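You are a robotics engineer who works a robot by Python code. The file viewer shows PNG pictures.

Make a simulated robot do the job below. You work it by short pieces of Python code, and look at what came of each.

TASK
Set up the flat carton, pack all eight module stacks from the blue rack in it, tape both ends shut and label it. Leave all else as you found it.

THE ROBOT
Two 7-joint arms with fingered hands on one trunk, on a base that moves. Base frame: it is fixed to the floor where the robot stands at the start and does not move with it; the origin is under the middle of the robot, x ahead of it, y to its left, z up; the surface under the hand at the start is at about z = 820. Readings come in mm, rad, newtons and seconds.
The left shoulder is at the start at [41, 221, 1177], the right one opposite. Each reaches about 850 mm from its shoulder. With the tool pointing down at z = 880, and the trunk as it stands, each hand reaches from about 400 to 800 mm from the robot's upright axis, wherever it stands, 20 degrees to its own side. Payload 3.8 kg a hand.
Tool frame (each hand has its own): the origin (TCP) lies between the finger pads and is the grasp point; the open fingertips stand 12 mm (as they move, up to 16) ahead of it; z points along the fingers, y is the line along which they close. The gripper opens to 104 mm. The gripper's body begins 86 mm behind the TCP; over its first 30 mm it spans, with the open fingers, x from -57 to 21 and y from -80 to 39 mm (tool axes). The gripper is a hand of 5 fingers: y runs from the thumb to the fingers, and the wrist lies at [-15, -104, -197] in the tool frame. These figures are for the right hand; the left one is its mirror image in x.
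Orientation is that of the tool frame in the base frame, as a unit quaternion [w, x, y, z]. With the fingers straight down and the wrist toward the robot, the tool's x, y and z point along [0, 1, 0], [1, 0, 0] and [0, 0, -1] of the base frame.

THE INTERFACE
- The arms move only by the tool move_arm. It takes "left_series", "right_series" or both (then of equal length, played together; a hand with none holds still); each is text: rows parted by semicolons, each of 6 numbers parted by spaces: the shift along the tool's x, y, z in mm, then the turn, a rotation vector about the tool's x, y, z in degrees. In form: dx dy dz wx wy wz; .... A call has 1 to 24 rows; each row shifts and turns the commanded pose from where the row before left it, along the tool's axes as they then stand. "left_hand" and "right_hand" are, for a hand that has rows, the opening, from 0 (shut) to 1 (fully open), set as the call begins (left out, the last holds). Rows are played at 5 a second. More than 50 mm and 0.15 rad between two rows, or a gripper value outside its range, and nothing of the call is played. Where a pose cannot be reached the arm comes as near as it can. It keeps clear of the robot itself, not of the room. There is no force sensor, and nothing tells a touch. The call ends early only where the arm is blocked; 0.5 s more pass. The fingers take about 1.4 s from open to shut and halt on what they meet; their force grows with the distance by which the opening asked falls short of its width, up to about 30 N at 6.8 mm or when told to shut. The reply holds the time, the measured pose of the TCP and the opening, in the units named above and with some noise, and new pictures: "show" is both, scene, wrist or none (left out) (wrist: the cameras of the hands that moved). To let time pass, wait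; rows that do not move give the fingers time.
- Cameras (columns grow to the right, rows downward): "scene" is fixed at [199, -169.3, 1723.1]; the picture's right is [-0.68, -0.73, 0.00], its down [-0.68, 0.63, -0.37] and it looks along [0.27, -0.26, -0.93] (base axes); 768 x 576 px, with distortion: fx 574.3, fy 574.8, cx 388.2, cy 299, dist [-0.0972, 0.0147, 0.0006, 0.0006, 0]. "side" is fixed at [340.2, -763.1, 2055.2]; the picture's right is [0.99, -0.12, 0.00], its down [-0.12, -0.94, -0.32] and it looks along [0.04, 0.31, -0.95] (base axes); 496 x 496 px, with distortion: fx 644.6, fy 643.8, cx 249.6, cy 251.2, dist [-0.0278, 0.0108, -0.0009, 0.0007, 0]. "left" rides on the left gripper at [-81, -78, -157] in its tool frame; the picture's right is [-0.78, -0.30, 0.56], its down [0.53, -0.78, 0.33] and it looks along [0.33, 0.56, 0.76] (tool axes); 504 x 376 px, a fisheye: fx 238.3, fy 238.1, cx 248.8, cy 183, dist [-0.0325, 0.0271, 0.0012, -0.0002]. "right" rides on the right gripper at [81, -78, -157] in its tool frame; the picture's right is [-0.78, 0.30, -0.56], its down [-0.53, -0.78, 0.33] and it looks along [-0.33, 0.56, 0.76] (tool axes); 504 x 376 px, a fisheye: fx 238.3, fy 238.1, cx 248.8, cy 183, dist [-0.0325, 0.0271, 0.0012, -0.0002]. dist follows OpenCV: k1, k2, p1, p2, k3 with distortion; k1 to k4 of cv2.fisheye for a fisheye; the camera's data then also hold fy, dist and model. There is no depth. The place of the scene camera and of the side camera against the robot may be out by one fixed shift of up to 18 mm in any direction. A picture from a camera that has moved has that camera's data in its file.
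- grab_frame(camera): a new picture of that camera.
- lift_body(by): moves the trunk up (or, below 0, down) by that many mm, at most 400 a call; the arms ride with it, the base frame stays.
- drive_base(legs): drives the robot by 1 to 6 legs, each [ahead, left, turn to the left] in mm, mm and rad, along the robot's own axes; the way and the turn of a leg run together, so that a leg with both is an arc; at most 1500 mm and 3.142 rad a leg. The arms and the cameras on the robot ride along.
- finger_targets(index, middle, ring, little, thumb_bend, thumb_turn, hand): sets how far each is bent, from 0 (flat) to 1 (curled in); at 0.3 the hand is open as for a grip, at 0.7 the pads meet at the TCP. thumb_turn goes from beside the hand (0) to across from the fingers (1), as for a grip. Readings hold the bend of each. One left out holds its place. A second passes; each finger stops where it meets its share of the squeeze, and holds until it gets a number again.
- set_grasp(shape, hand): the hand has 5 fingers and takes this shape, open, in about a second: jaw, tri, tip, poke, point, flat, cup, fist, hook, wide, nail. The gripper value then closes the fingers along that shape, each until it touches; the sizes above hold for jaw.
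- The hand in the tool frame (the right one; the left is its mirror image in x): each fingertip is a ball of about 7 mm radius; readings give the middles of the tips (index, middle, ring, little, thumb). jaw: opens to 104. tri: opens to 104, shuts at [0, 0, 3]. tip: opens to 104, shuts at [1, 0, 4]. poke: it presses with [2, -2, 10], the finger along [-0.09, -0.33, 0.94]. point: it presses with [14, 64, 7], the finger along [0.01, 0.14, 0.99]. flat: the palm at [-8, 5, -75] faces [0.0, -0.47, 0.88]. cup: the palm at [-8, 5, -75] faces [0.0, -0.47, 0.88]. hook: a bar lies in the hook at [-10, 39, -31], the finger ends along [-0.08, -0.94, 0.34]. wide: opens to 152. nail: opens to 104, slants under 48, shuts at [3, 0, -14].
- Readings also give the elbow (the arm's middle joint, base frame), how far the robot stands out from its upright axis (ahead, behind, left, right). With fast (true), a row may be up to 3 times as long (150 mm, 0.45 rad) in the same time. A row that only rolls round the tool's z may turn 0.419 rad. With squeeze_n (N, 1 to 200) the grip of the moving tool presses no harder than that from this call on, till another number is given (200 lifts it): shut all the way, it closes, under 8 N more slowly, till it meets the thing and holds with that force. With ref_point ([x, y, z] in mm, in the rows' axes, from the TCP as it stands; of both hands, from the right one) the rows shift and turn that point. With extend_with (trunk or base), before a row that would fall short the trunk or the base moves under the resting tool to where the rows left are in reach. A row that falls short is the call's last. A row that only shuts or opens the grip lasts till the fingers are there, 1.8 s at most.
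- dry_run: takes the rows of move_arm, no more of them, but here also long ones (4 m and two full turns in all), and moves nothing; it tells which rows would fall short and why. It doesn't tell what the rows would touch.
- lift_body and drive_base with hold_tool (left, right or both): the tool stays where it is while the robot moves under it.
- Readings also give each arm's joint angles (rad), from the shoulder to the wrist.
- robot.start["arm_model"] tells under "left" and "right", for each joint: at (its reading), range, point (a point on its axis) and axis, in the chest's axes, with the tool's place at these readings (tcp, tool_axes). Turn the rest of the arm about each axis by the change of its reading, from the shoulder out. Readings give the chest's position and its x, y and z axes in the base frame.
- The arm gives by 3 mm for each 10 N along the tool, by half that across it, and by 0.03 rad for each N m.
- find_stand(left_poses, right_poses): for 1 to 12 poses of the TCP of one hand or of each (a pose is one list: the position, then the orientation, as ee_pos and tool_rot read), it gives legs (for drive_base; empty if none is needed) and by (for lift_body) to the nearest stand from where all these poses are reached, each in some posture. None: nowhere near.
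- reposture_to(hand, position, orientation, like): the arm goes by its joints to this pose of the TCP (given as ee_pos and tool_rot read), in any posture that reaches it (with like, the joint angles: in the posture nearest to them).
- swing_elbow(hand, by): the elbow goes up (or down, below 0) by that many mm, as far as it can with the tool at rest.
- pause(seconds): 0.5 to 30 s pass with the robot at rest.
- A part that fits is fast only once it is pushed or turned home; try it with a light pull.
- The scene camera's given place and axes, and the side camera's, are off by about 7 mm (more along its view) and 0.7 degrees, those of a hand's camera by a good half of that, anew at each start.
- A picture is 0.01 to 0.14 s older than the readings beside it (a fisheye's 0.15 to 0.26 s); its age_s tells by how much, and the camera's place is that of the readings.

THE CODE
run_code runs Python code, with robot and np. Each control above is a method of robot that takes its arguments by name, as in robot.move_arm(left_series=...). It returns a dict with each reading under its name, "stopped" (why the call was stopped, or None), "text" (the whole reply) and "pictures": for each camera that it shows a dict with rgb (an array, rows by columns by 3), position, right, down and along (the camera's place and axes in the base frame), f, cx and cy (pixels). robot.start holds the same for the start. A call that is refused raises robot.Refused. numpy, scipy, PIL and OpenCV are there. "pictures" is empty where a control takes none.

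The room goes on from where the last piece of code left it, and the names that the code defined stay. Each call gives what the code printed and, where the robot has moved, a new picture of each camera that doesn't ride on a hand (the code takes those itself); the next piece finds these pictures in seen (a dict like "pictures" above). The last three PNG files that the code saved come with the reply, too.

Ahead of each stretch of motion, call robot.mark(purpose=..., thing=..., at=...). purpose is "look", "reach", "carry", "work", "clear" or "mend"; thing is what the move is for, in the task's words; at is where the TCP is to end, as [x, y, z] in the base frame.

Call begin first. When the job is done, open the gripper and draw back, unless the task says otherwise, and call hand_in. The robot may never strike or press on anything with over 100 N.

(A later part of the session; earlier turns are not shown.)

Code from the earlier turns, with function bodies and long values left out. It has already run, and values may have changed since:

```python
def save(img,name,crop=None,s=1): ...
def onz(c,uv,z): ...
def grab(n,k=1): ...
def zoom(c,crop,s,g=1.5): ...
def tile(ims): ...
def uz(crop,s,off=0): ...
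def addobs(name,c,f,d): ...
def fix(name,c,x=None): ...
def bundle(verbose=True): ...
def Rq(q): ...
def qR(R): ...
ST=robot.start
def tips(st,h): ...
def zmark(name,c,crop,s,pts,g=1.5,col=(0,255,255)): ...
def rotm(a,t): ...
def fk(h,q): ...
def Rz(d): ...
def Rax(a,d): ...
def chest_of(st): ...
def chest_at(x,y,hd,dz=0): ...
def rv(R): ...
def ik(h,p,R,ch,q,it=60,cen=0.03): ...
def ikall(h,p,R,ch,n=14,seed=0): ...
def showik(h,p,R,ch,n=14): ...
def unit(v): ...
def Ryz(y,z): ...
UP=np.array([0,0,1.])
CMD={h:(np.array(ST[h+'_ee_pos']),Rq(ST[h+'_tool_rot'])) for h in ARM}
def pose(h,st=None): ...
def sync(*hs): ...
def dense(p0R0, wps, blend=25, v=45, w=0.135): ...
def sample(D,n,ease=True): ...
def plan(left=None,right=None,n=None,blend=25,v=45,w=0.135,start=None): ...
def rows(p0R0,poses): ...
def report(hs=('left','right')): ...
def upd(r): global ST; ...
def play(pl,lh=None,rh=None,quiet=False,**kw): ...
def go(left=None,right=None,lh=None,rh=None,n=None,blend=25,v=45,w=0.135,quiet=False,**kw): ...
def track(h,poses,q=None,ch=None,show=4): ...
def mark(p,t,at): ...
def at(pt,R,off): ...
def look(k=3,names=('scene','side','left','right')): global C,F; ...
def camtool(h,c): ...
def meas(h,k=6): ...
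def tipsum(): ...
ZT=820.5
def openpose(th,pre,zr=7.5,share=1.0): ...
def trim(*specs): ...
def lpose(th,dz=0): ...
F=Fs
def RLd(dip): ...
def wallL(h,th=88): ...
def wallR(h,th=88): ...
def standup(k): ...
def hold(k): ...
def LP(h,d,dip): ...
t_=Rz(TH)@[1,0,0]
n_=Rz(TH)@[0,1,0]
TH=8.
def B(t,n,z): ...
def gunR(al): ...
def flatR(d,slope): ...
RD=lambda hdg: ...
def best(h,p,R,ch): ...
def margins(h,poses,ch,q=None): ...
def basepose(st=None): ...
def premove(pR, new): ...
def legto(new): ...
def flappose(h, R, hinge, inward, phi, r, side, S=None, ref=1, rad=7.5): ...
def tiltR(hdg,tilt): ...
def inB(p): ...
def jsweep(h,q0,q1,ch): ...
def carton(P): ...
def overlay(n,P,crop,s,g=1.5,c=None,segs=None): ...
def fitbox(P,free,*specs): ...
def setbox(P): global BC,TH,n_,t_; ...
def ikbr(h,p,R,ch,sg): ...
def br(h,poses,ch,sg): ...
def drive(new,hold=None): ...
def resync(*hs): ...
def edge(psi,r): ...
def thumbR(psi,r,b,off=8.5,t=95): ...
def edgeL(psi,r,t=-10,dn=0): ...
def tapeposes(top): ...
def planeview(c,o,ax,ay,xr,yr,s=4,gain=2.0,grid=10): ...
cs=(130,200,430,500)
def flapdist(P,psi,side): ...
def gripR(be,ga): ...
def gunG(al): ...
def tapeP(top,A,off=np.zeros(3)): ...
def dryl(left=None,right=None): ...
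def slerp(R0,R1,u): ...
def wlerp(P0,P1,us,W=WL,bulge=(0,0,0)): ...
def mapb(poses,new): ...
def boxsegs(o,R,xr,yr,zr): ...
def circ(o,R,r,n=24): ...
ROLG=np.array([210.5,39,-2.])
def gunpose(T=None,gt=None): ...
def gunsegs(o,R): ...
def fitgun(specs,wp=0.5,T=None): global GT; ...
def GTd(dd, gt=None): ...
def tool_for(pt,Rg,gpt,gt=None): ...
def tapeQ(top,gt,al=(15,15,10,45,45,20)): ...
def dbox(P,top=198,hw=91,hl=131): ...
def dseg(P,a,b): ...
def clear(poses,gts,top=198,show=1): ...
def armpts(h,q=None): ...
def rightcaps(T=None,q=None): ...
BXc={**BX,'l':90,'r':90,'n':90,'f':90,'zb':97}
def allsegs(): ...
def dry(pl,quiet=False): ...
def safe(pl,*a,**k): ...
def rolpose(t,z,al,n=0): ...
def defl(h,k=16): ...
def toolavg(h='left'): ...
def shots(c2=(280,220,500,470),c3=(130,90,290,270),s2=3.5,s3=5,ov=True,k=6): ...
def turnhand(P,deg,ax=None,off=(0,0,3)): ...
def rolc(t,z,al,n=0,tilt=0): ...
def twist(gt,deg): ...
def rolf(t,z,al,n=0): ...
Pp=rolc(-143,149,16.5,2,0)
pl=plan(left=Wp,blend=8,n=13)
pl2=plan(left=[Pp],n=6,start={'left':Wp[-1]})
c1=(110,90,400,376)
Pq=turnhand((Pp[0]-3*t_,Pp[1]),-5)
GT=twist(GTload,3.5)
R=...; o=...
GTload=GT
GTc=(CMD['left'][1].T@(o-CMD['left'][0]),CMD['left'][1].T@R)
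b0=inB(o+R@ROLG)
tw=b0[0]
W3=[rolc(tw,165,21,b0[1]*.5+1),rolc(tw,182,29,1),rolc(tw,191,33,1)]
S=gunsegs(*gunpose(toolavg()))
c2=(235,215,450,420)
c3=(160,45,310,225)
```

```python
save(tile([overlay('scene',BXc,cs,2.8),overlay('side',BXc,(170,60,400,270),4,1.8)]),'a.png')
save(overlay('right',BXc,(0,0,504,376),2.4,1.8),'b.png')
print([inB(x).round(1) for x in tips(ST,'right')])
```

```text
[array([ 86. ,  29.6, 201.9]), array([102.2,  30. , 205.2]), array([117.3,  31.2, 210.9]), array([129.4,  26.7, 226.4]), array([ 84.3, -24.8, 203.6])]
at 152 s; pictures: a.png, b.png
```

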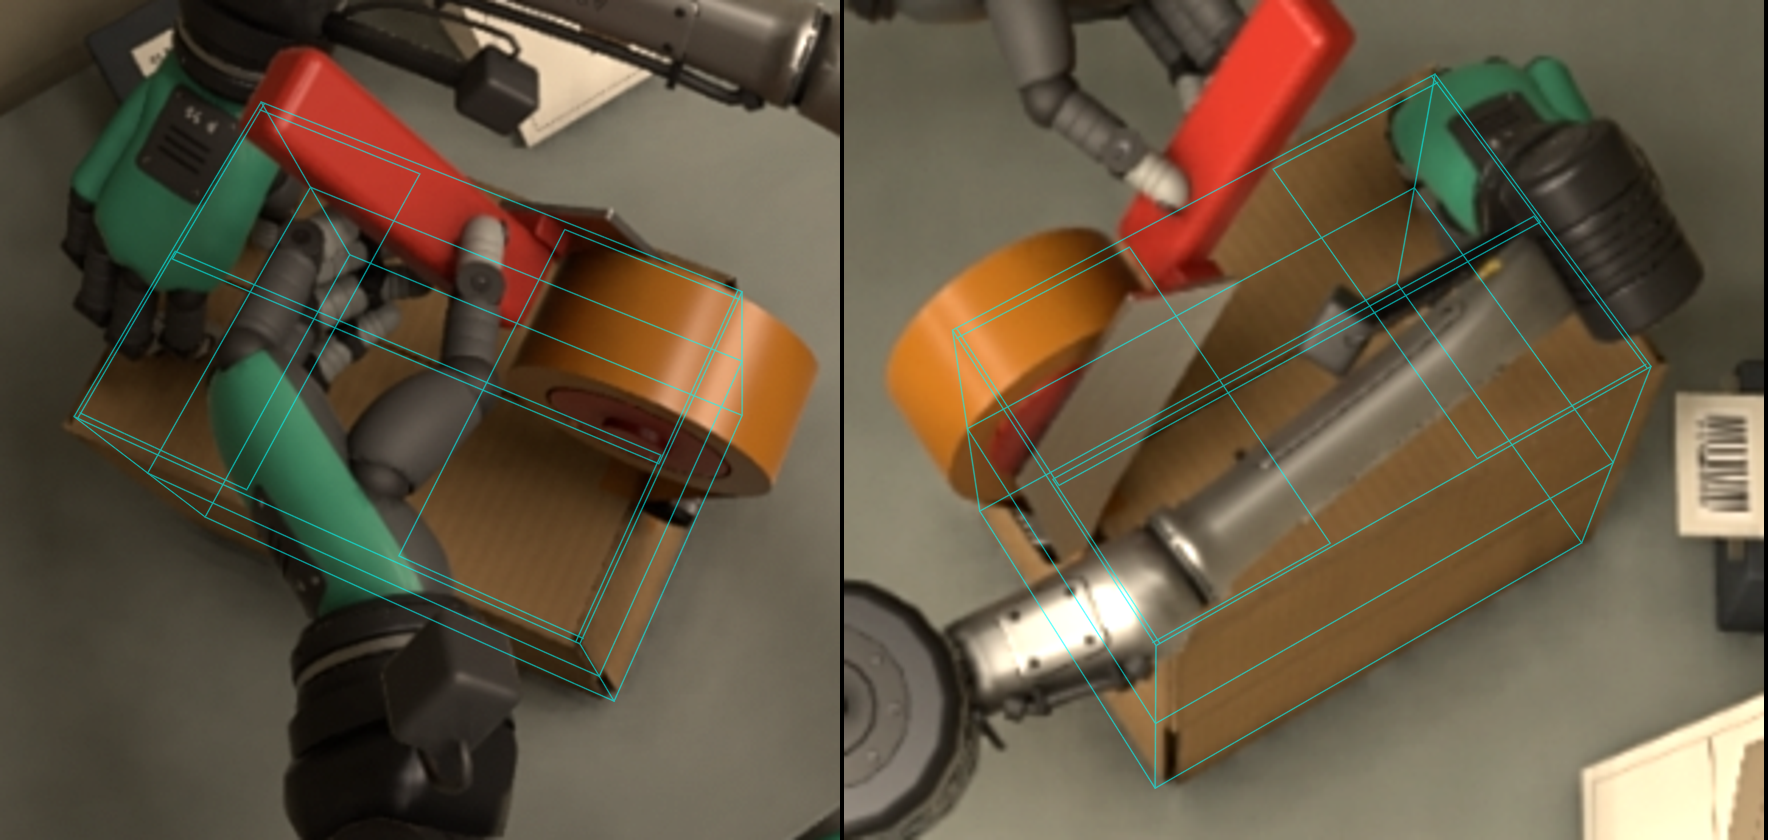

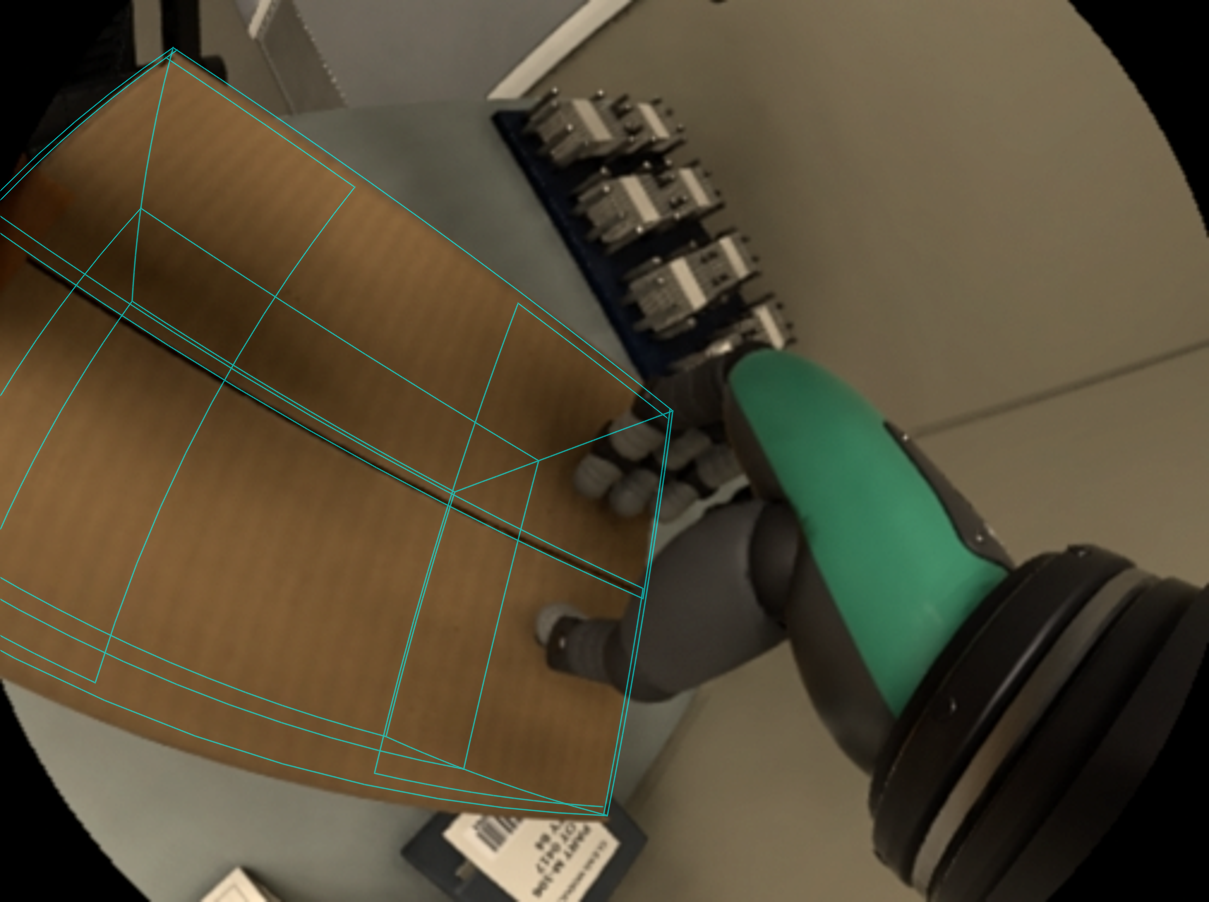

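```python
W4=[rolc(-138,197,35,0),rolc(-134.5,204.5,35,0),rolc(-127,208,35,0),rolc(-97,208,35,0)]
mark('work','roll the tape over the near edge onto the seam',W4[-1][0])
safe(plan(left=W4,n=10,blend=1))
go(left=[CMD['left']],quiet=True)
defl('left');defl('right');print(ST['left_fingertips'],ST['left_width'])
look(8);S=gunsegs(*gunpose(toolavg()))
c2=(185,185,430,430);c3=(180,30,330,225)
save(tile([overlay('left',None,c1,3,2.0,segs=S),overlay('scene',None,c2,3.6,2.0,segs=S)]),'a.png')
save(tile([overlay('side',None,c3,4.6,2.0,segs=S),overlay('right',None,(0,0,220,220),4,2.4,segs=S)]),'b.png')
```

```text
left tcp [ 471.7 -219.6 1222.4] err [-1.7 -1.2  2.8] rot [-0.7  0.9  0.1] w 14.8 q [1.46, 0.61, -1.1, 2.24, 0.38, -1.32, 2.41]
left give mm(t,n,z) [-1.5  1.   1.7] deg about(t,n,z) [-0.2  1.   0.1]
right give mm(t,n,z) [1.3 1.3 1.8] deg about(t,n,z) [ 0.1 -0.1 -0.1]
[[-4.0, 21.7, 3.9], [11.0, 12.2, 2.8], [25.9, 6.0, -2.1], [41.9, 12.1, -11.8], [-8.1, -13.4, 1.9]] 14.9
at 155 s; pictures: scene, side, a.png, b.png
```

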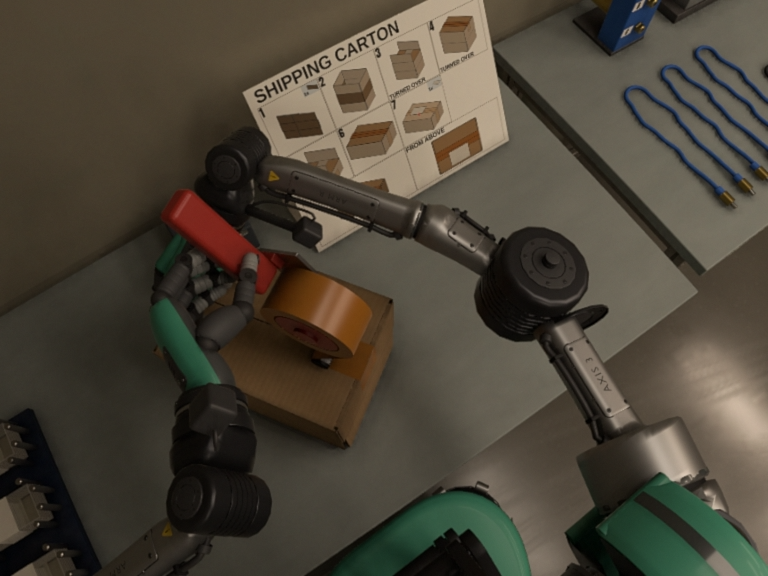

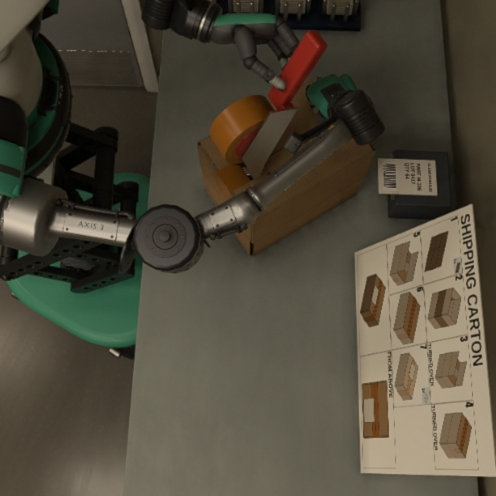

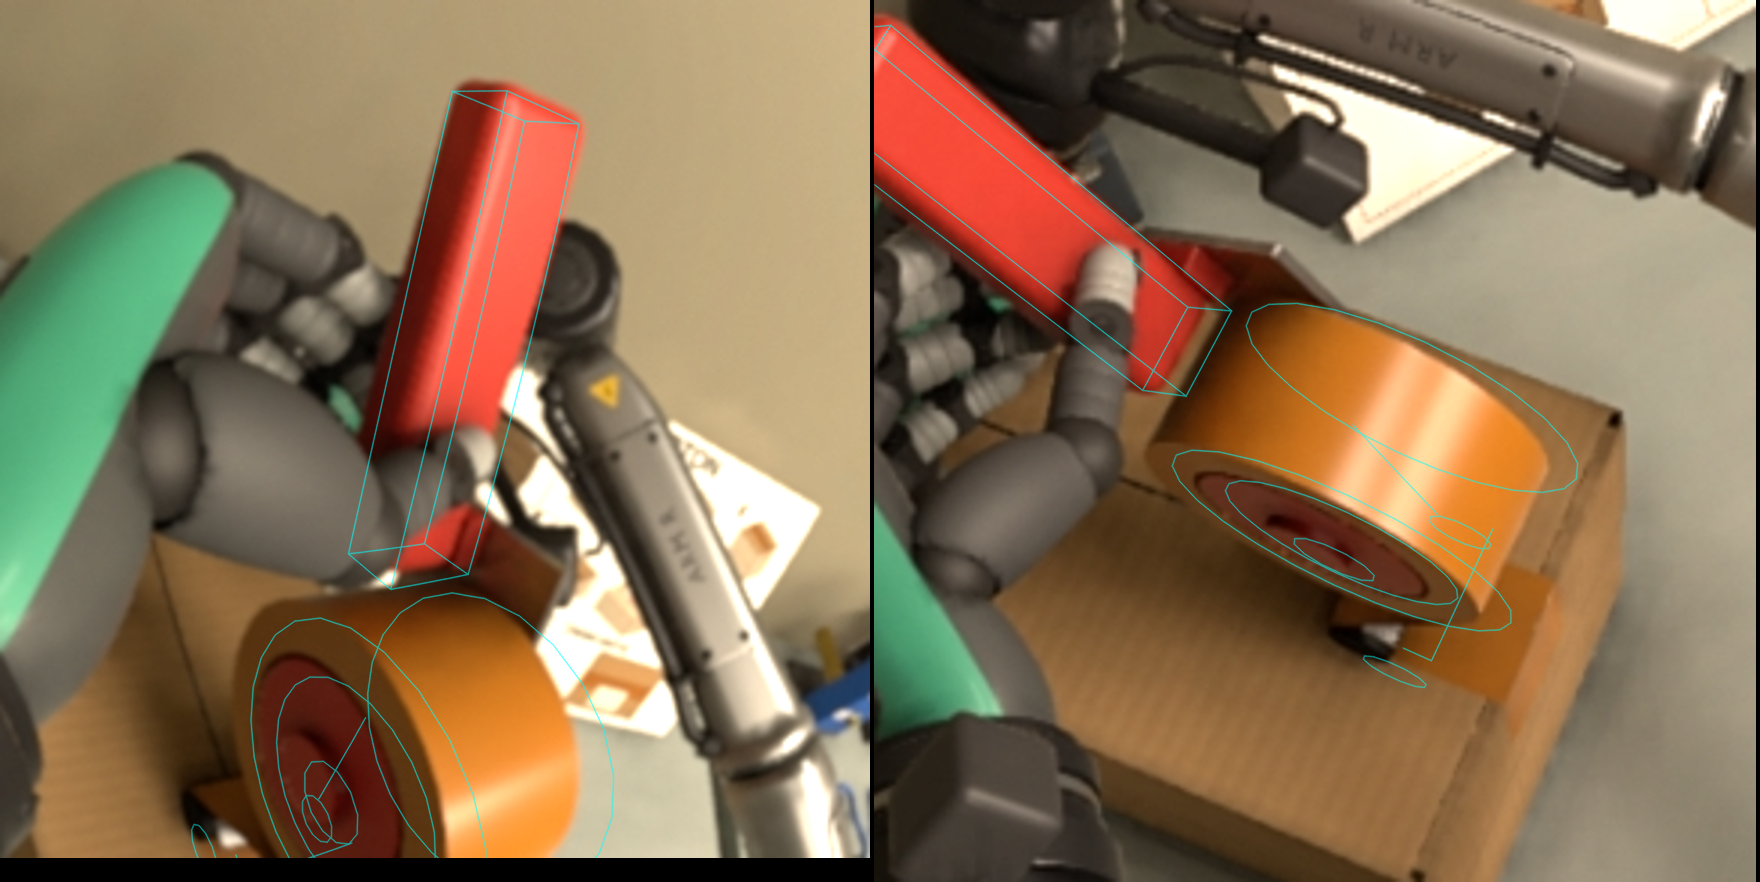

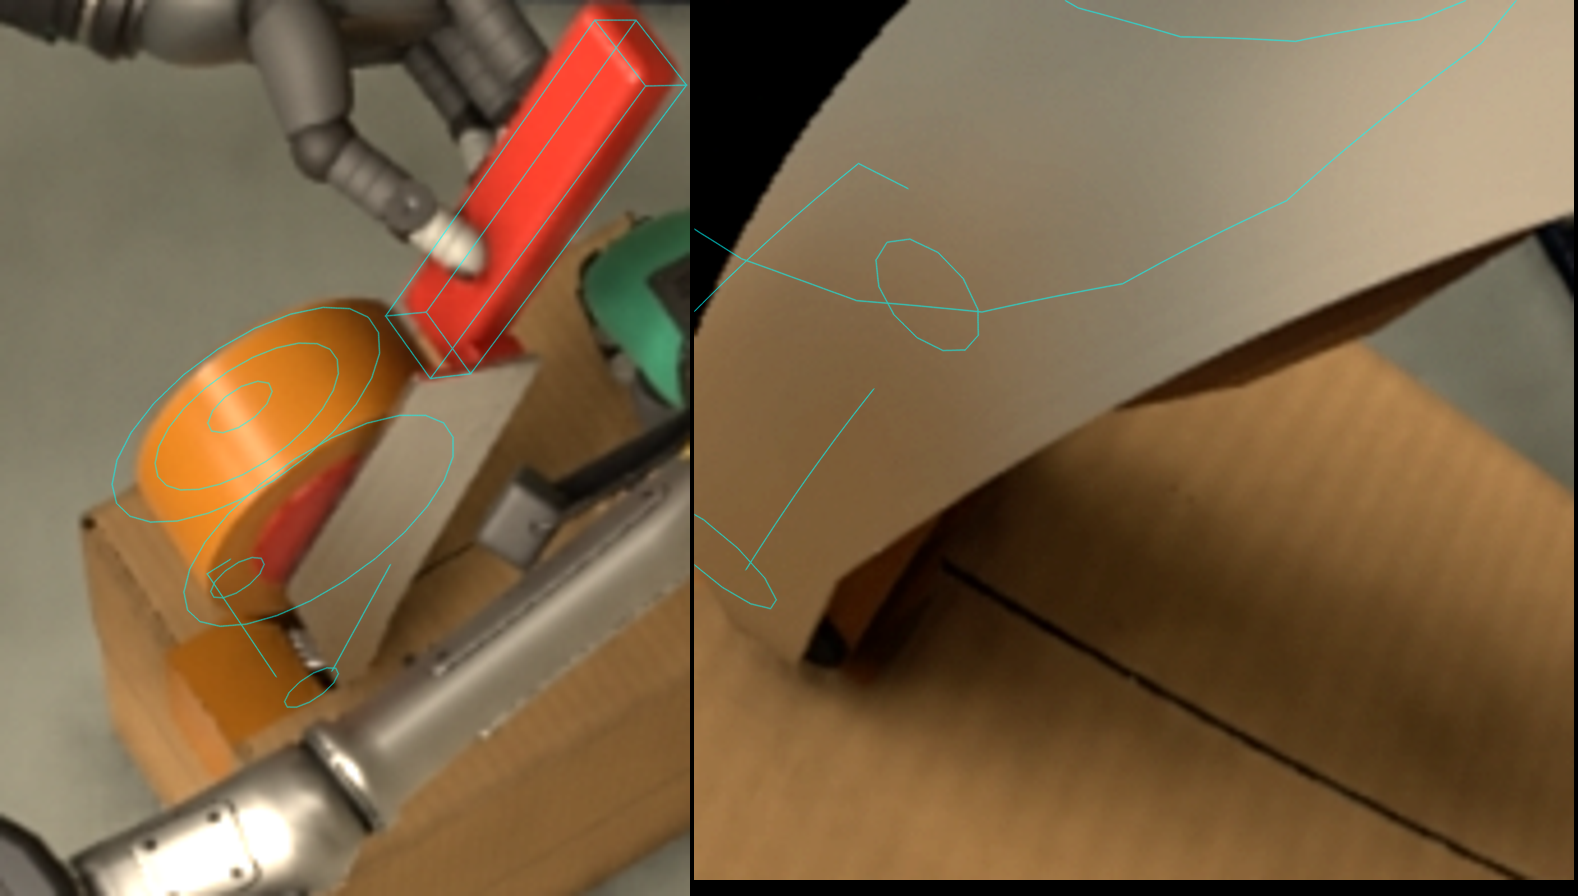

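```python
RS=tiltR(TH+60,-38);THo=np.array([0,-13.5,3.])
pR,RRn=CMD['right']
Wr1=[(pR+[0,0,16]-14*n_+2*t_,RRn)]
Wr2=[(B(82,-70,226),slerp(RRn,RS,0.25)),at(B(10,-82,226),RS,THo),at(B(-15,-73,214),RS,THo),at(B(-15,-73,200.5),RS,THo)]
p1=plan(right=Wr1,n=2);p2=plan(right=Wr2,start={'right':Wr1[-1]},blend=10,n=9)
print(dry({'right':p1['right']+p2['right']}));track('right',p1['right']+p2['right'],show=0)
mark('clear','seam of the carton',Wr1[-1][0])
safe(p1)
look(2)
save(tile([zoom(F['scene'],c2,3,2.0),zoom(F['right'],(0,0,504,376),2,2.0)]),'a.png')
```

```text
dry n=11: every row is in reach
True
right worst margin 0.51 err 0 step 0.16
right tcp [ 565.2 -193.1 1040.2] err [0.9 0.4 0.7] rot [ 0.  -0.  -0.2] w 43.2 q [1.65, 0.31, -1.31, 0.92, -1.12, 1.46, 1.74]
at 156 s; pictures: scene, side, a.png
```

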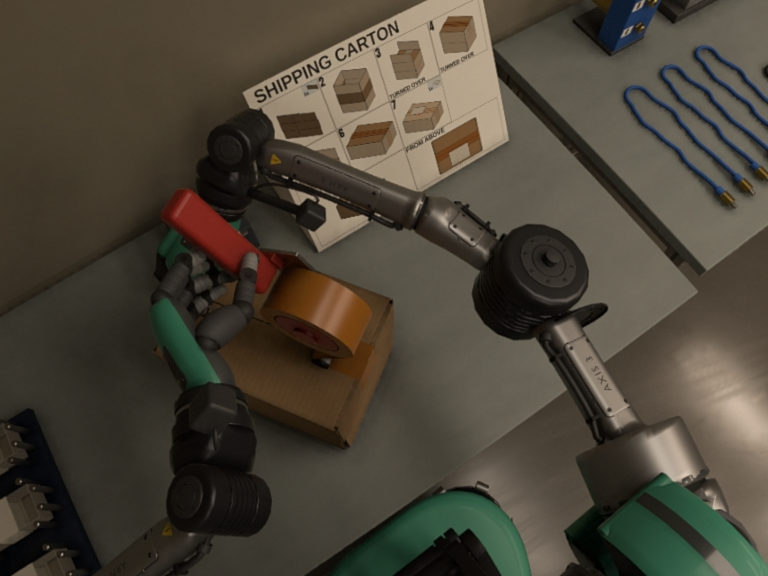

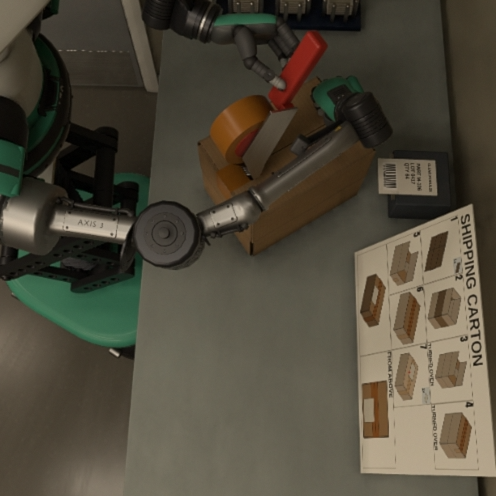

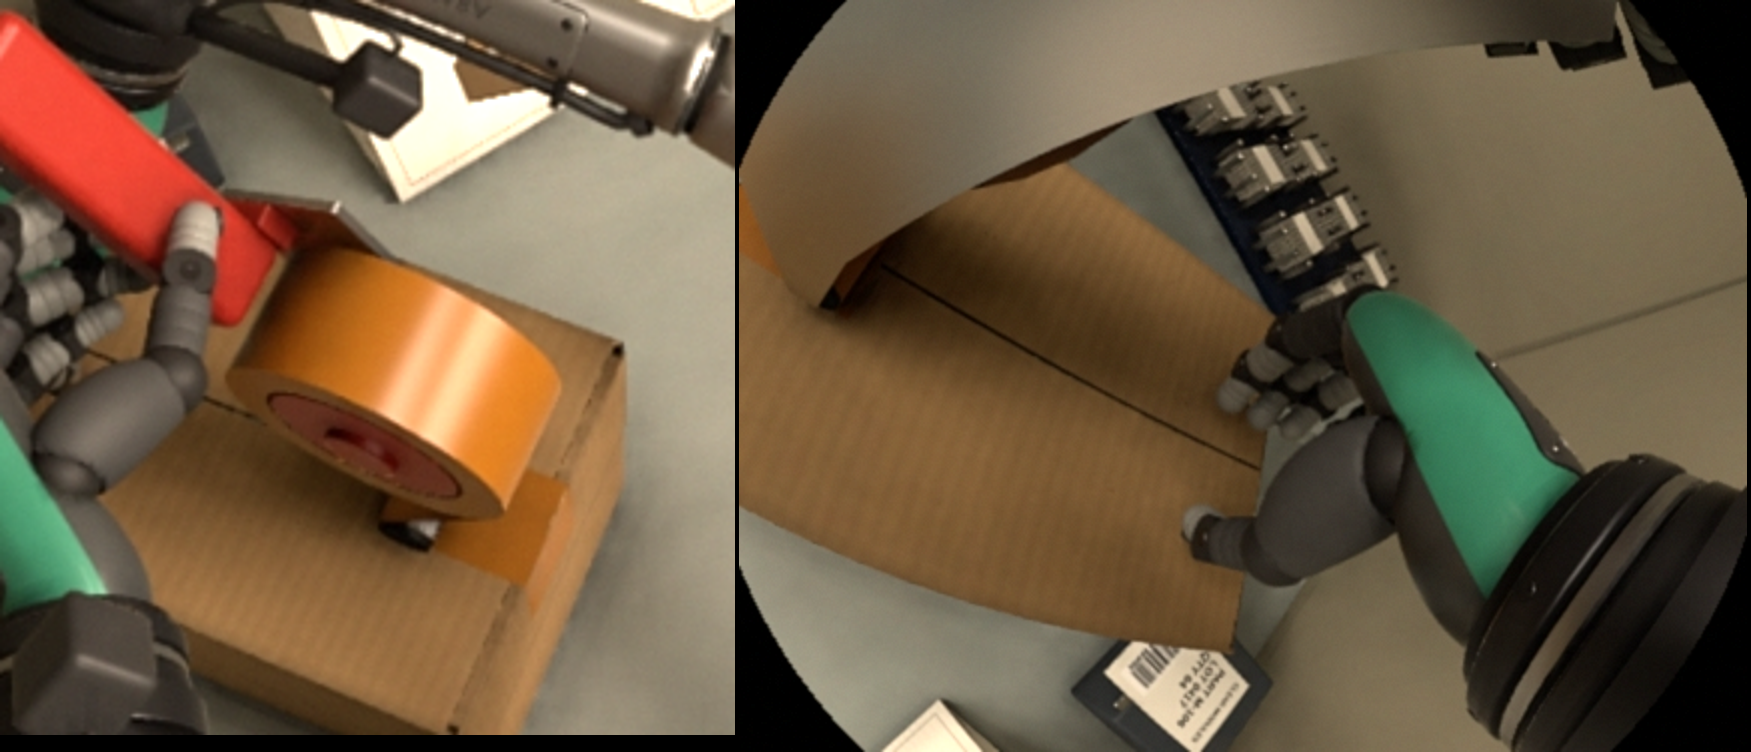

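```python
mark('reach','top edge of the carton, to steady it',Wr2[-1][0])
safe(p2,rh=0.1)
go(right=[CMD['right']],quiet=True)
defl('right');defl('left');print([inB(x).round(1) for x in tips(ST,'right')])
look(8);S=gunsegs(*gunpose(toolavg()))
c2=(150,170,420,460);c3=(180,20,390,270)
save(tile([overlay('left',None,c1,3,2.0,segs=S),overlay('scene',None,c2,3.2,2.0,segs=S)]),'a.png')
save(tile([overlay('side',None,c3,3.8,2.0,segs=S),overlay('right',None,(0,0,504,376),2,2.0,segs=S)]),'b.png')
```

```text
right tcp [ 495.7 -281.5 1032.2] err [ 0.5 -0.3  0.5] rot [-0.2 -0.3  0.1] w 11.7 q [1.2, 0.85, -1.0, 1.37, -0.68, 1.22, 1.8]
right give mm(t,n,z) [-0.5 -0.6  1.2] deg about(t,n,z) [-0.2 -0.1  0.2]
left give mm(t,n,z) [-1.1  0.7  1.7] deg about(t,n,z) [-0.2  1.   0.1]
[array([-10.4, -52.2, 215.3]), array([  4.4, -61.9, 216.1]), array([ 17.8, -70.2, 220.1]), array([ 28.3, -83.8, 230.7]), array([-13.6, -71.7, 201.9])]
at 159 s; pictures: scene, side, a.png, b.png
```

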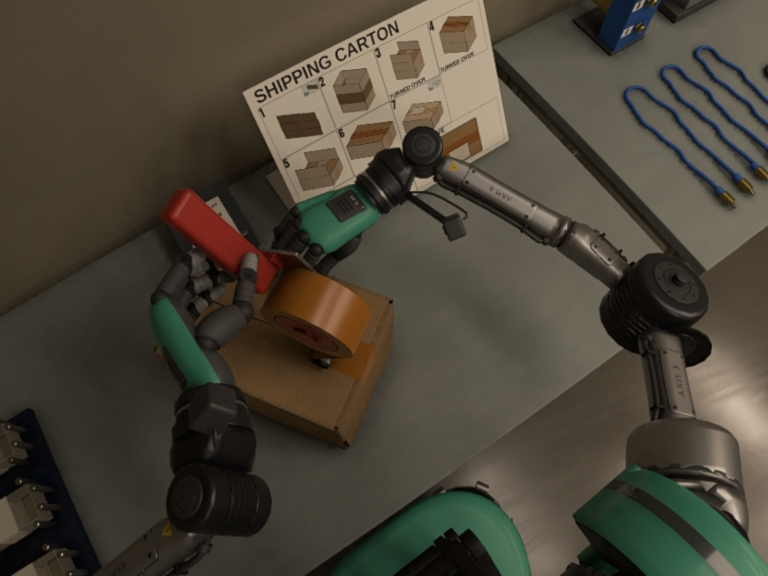

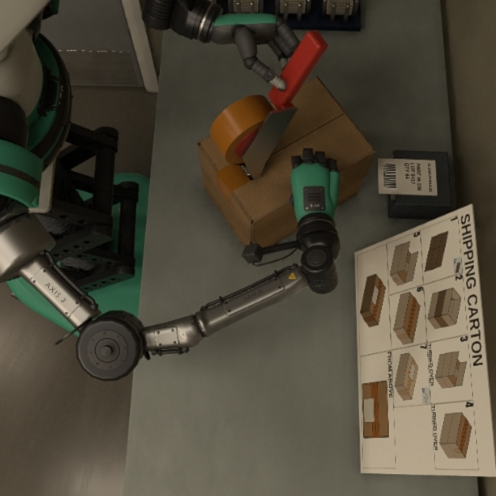

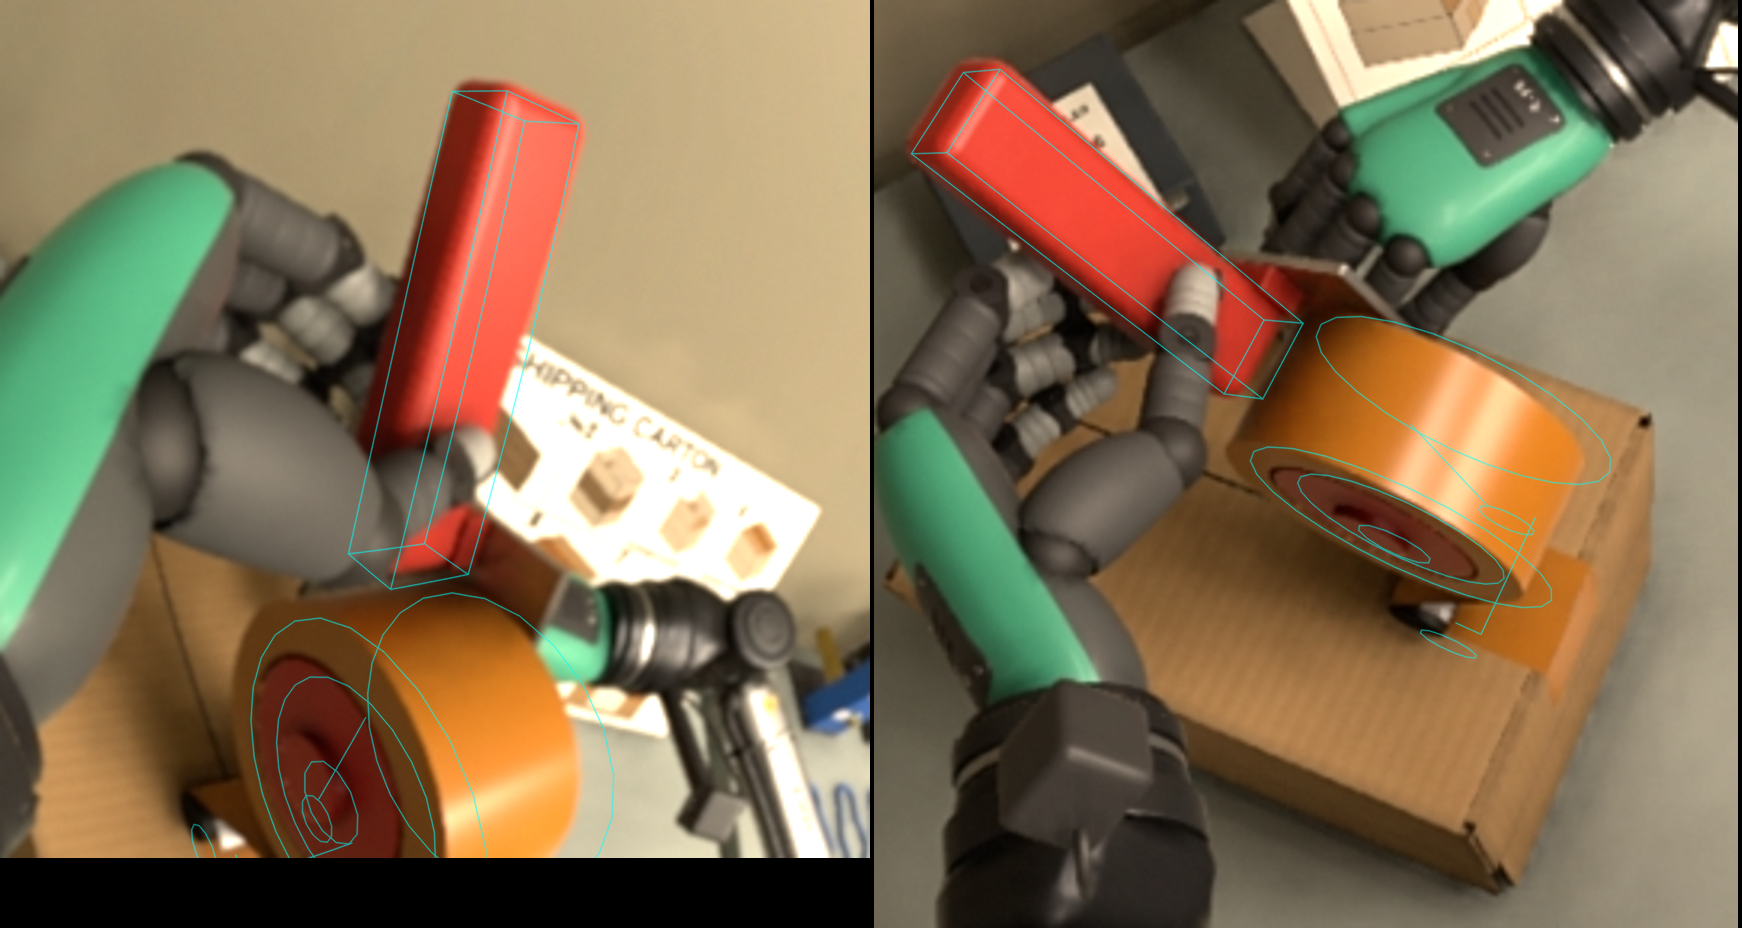

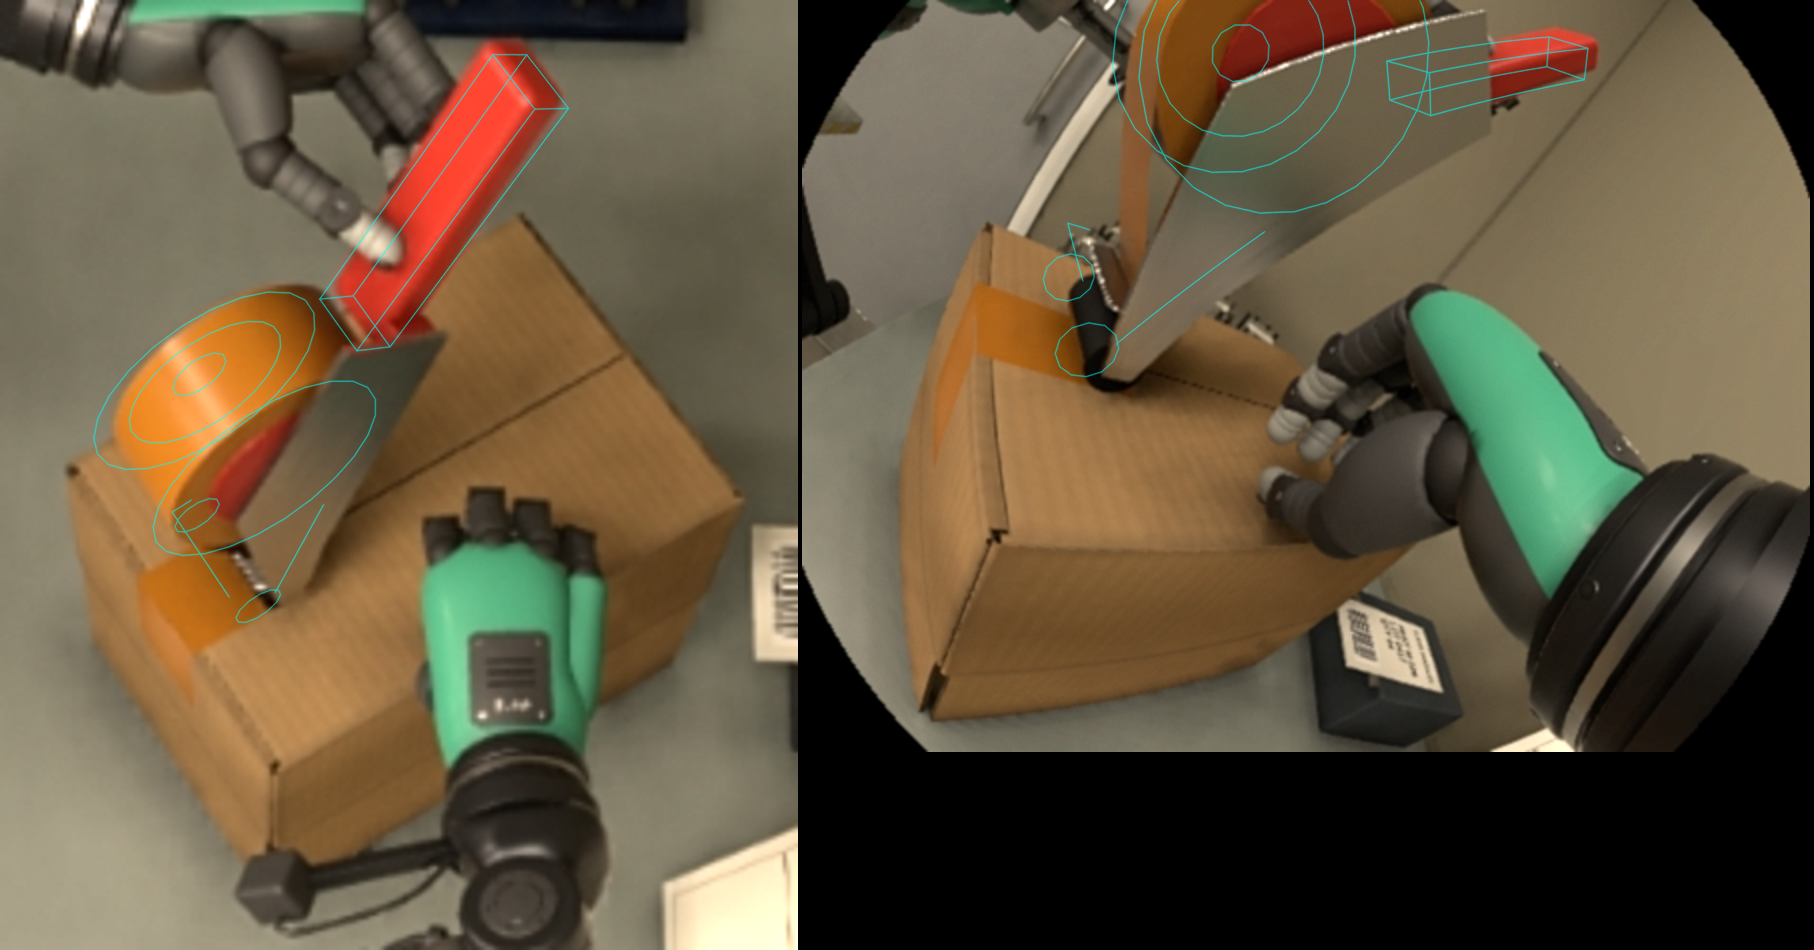

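```python
cr=(0,0,504,376)
o,R=fitgun([('left',uz(c1,3,0),{'knob':(300,775),'tail':(522,110),'rol':(195,812)}),('scene',uz(c2,3.2,874),{'tail':(957,105),'knob':(1368,532),'rol':(1418,618)}),('side',uz(c3,3.8,0),{'tail':(520,72),'rolb':(285,592)}),('right',uz(cr,2,802),{'rolb':(1115,365),'tail':(1577,50)})],wp=0.1,T=toolavg())
print(inB(o+R@ROLG),[np.array([v@t_,v@n_,v[2]]).round(3).tolist() for v in R.T])
S=gunsegs(o,R)
BXn=fitbox({**BXc,'W':181.},['x','y','h','sk','zb','W','L'],
 ('scene',uz(c2,3.2,874),{'wnr':(1648,418),'wnl':(1468,828),'wfl':(886,580)}),
 ('side',uz(c3,3.8,0),{'wnr':(276,770),'wnl':(68,468),'wfr':(743,497),'wfl':(521,213)}),
 ('right',uz(cr,2,802),{'wnr':(992,543),'wnl':(986,226)}))
X,E=carton(BXn);S+=[(X[a],X[b]) for a,b in E if a[0] in'wgb' and b[0] in'wgb']
save(tile([overlay('side',None,c3,3.8,2.0,segs=S),overlay('right',None,cr,2.4,2.0,segs=S)]),'b.png')
save(tile([overlay('left',None,c1,3,2.0,segs=S),overlay('scene',None,c2,3.2,2.0,segs=S)]),'a.png')
```

```text
shift [-3.4  0.5  0.2] rot(gun axes) [3.5 0.5 3.7] resid [1.9 4.7 0.5 1.  3.4 2.3 3.4 2.5 1.3 4.3]
tips in gun [[-9.4, 16.0, 1.6], [7.4, 16.5, -4.4], [21.1, 18.7, -13.9], [27.1, 30.4, -28.6], [7.9, -14.9, 1.7]]
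[-77.  -1. 206.] [[-0.509, 0.002, -0.861], [0.859, -0.059, -0.508], [-0.051, -0.998, 0.028]]
{'x': 483.2, 'y': -215.3, 'h': 24.9, 'sk': 0.1, 'zb': 92.1, 'n': 90.0, 'f': 90.0, 'l': 90.0, 'r': 90.0, 'W': 183.7, 'L': 262.8}
resid mm {'wnr@0': 1.1, 'wnl@1': 1.9, 'wfl@2': 1.3, 'wnr@3': 1.2, 'wnl@4': 0.5, 'wfr@5': 0.5, 'wfl@6': 2.1, 'wnr@7': 4.1, 'wnl@8': 1.8}
at 159 s; pictures: a.png
```

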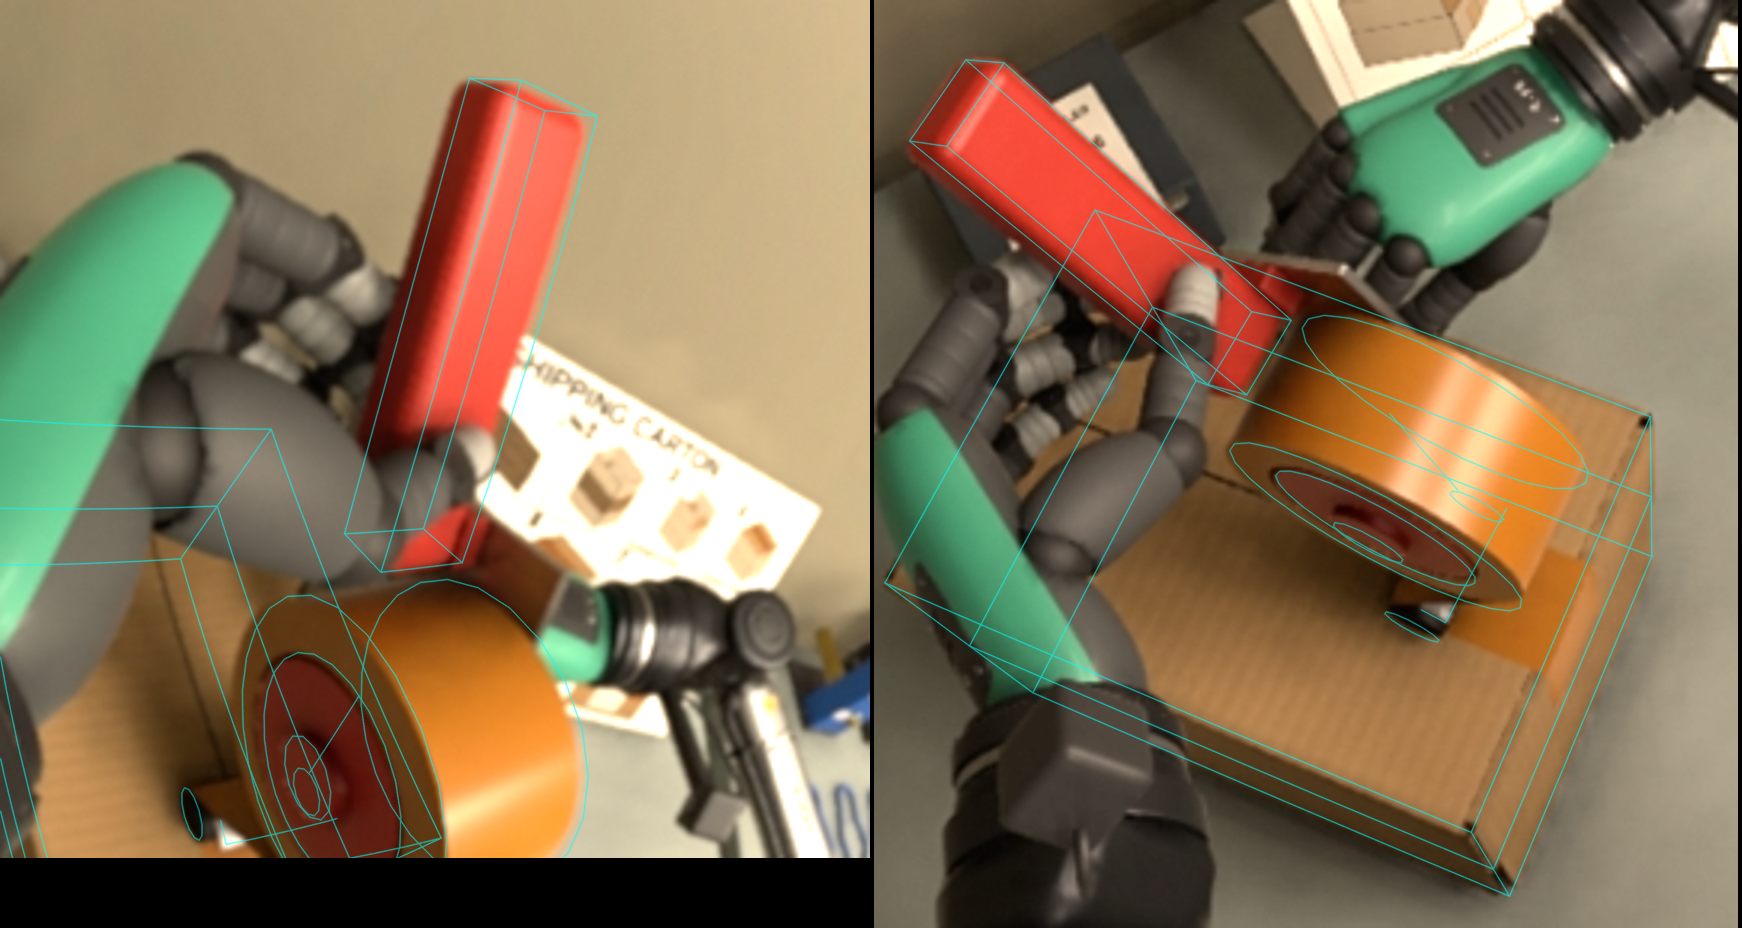

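```python
BX={**BXn};BXc=BX;setbox(BX)
look(10)
save(tile([zoom(F['right'],(60,90,220,230),6.5,2.4),planeview(F['right'],B(0,-27,0),t_,-UP,(-150,10),(-320,-180),6.5,2.4)]),'a.png')
print([onz(F['scene'],uv,ZT).round() for uv in((3,312),(80,271),(158,229))],[onz(F['side'],uv,ZT).round() for uv in((438,5),(445,100),(452,190))])
print([inB(onz(F['scene'],uv,ZT)).round() for uv in((3,312),(80,271),(158,229))])
o,R=gunpose(toolavg());print(inB(o+R@ROLG),[np.array([v@t_,v@n_,v[2]]).round(3).tolist() for v in R.T])
```

```text
[array([913., 109., 820.]), array([881., -39., 820.]), array([ 851., -191.,  820.])] [array([918., 205., 820.]), array([875., -47., 820.]), array([ 840., -261.,  820.])]
[array([526., 113.,   0.]), array([435.,  -7.,   0.]), array([ 344., -133.,   -0.])]
[-82.    0.9 206. ] [[-0.509, 0.012, -0.861], [0.858, -0.076, -0.508], [-0.071, -0.997, 0.028]]
at 159 s; pictures: none, as the robot has not moved
```

View a.png

```text
The path a.png is not an absolute path, it should start with `/`. Maybe you meant /a.png?
```

```python
import os;print(os.getcwd())
save(tile([zoom(F['right'],(60,90,220,230),6.5,2.4),planeview(F['right'],B(0,-27,0),t_,-UP,(-150,10),(-320,-180),6.5,2.4)]),'d.png')
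```

```text
/workdir/runs/start0
at 159 s; pictures: none, as the robot has not moved
```

```python
_save=save
def save(img,name,crop=None,s=1):
    m=max(img.shape[:2])*s
    _save(img,name,crop,s*min(1,1900/m))
save(tile([zoom(F['right'],(60,90,220,230),5.5,2.4),planeview(F['right'],B(0,-27,0),t_,-UP,(-150,10),(-320,-180),5.5,2.4)]),'a.png')
```

```text
at 159 s; pictures: a.png
```

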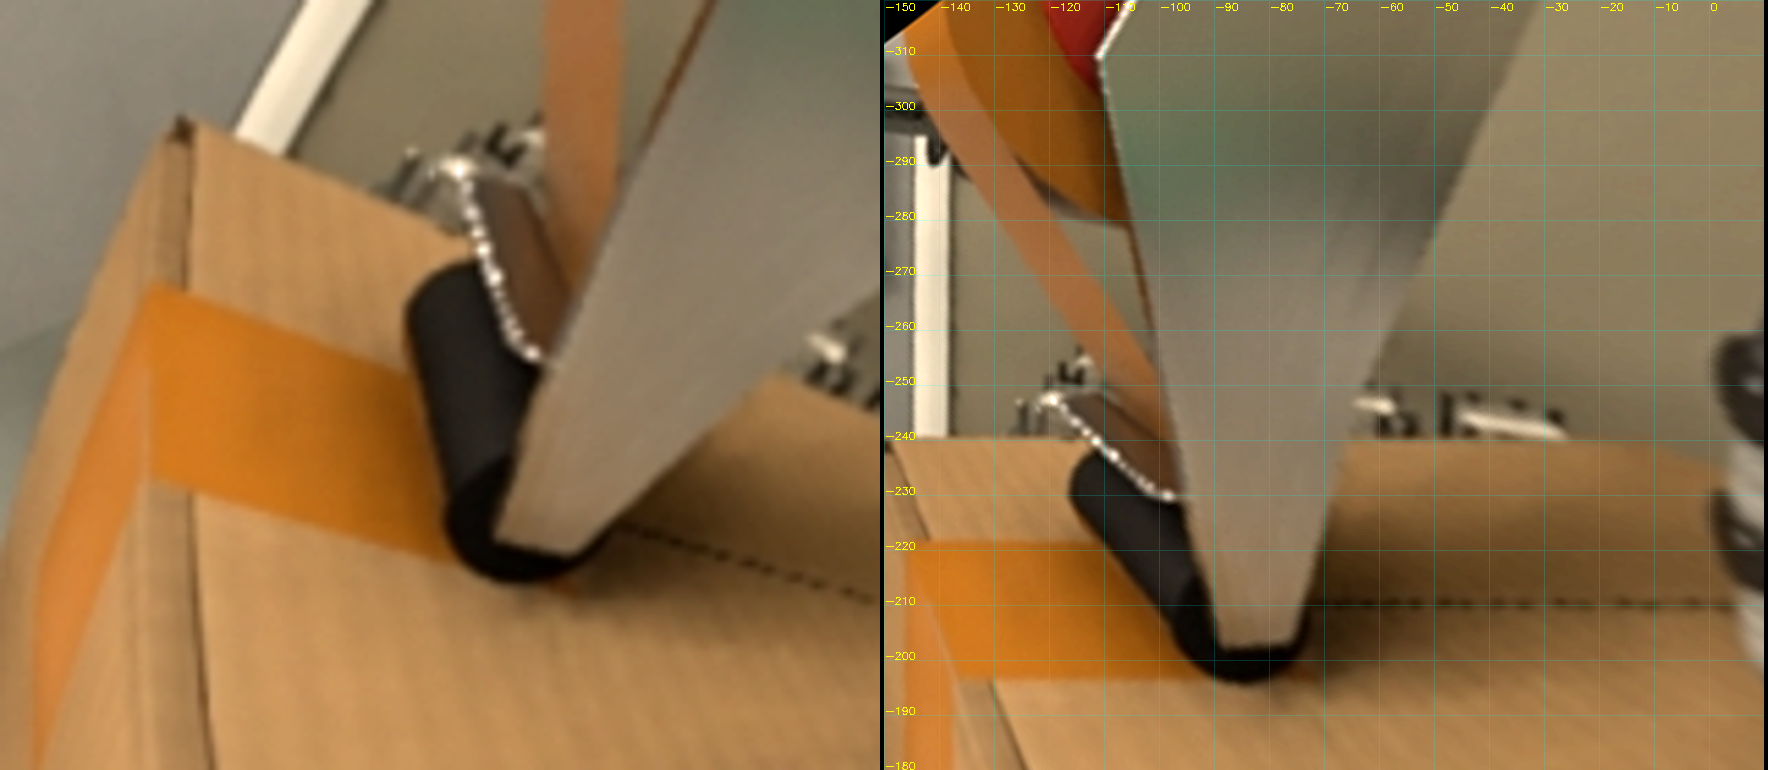

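```python
def setref(o,R):
    global GTc
    GTc=(CMD['left'][1].T@(o-CMD['left'][0]),CMD['left'][1].T@R)
setref(o,R)
def rolc(t,z,al,n=0,tilt=0,yaw=0): return tool_for(B(t,n,z),Rz(yaw)@Rax(t_,tilt)@gunR(al),ROLG,GTc)
W5=[rolc(-40,206,31,0.5,0,-1.5),rolc(20,206,32,0),rolc(95,206,33,0)]
pl=plan(left=W5,n=11,blend=10)
pr=(CMD['right'][0]-UP*2,CMD['right'][1]);pl['right']=[pr]*11
mark('work','roll the tape along the seam',W5[-1][0])
safe(pl)
go(left=[CMD['left']],quiet=True)
defl('left');defl('right');print(ST['left_fingertips'],ST['left_width'])
look(8);S=gunsegs(*gunpose(toolavg()))
c2=(0,60,420,460);c3=(180,0,460,270)
save(tile([overlay('left',None,c1,3,2.0,segs=S),overlay('scene',None,c2,2.3,2.0,segs=S)]),'a.png')
save(tile([overlay('side',None,c3,3,2.0,segs=S),overlay('right',None,cr,2,2.0,segs=S)]),'b.png')
```

```text
left tcp [ 641.6 -141.5 1217.3] err [-0.   0.3  0.9] rot [-0.9  1.1 -0.1] w 14.9 q [1.47, 0.69, -1.07, 1.76, 0.58, -0.92, 2.15]
right tcp [ 495.2 -281.1 1032.3] err [0.  0.1 2.6] rot [-0.1 -0.3  0.2] w 11.6 q [1.2, 0.85, -1.0, 1.37, -0.68, 1.22, 1.8]
left give mm(t,n,z) [ 0.4  1.7 -1.4] deg about(t,n,z) [-0.3  1.3  0.1]
right give mm(t,n,z) [-0.5  0.   3.9] deg about(t,n,z) [-0.1 -0.2  0.2]
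[[-2.7, 21.0, 3.7], [10.4, 12.1, 3.9], [25.9, 6.0, -2.1], [41.9, 12.1, -11.8], [-8.1, -13.4, 1.9]] 14.9
at 162 s; pictures: scene, side, a.png, b.png
```

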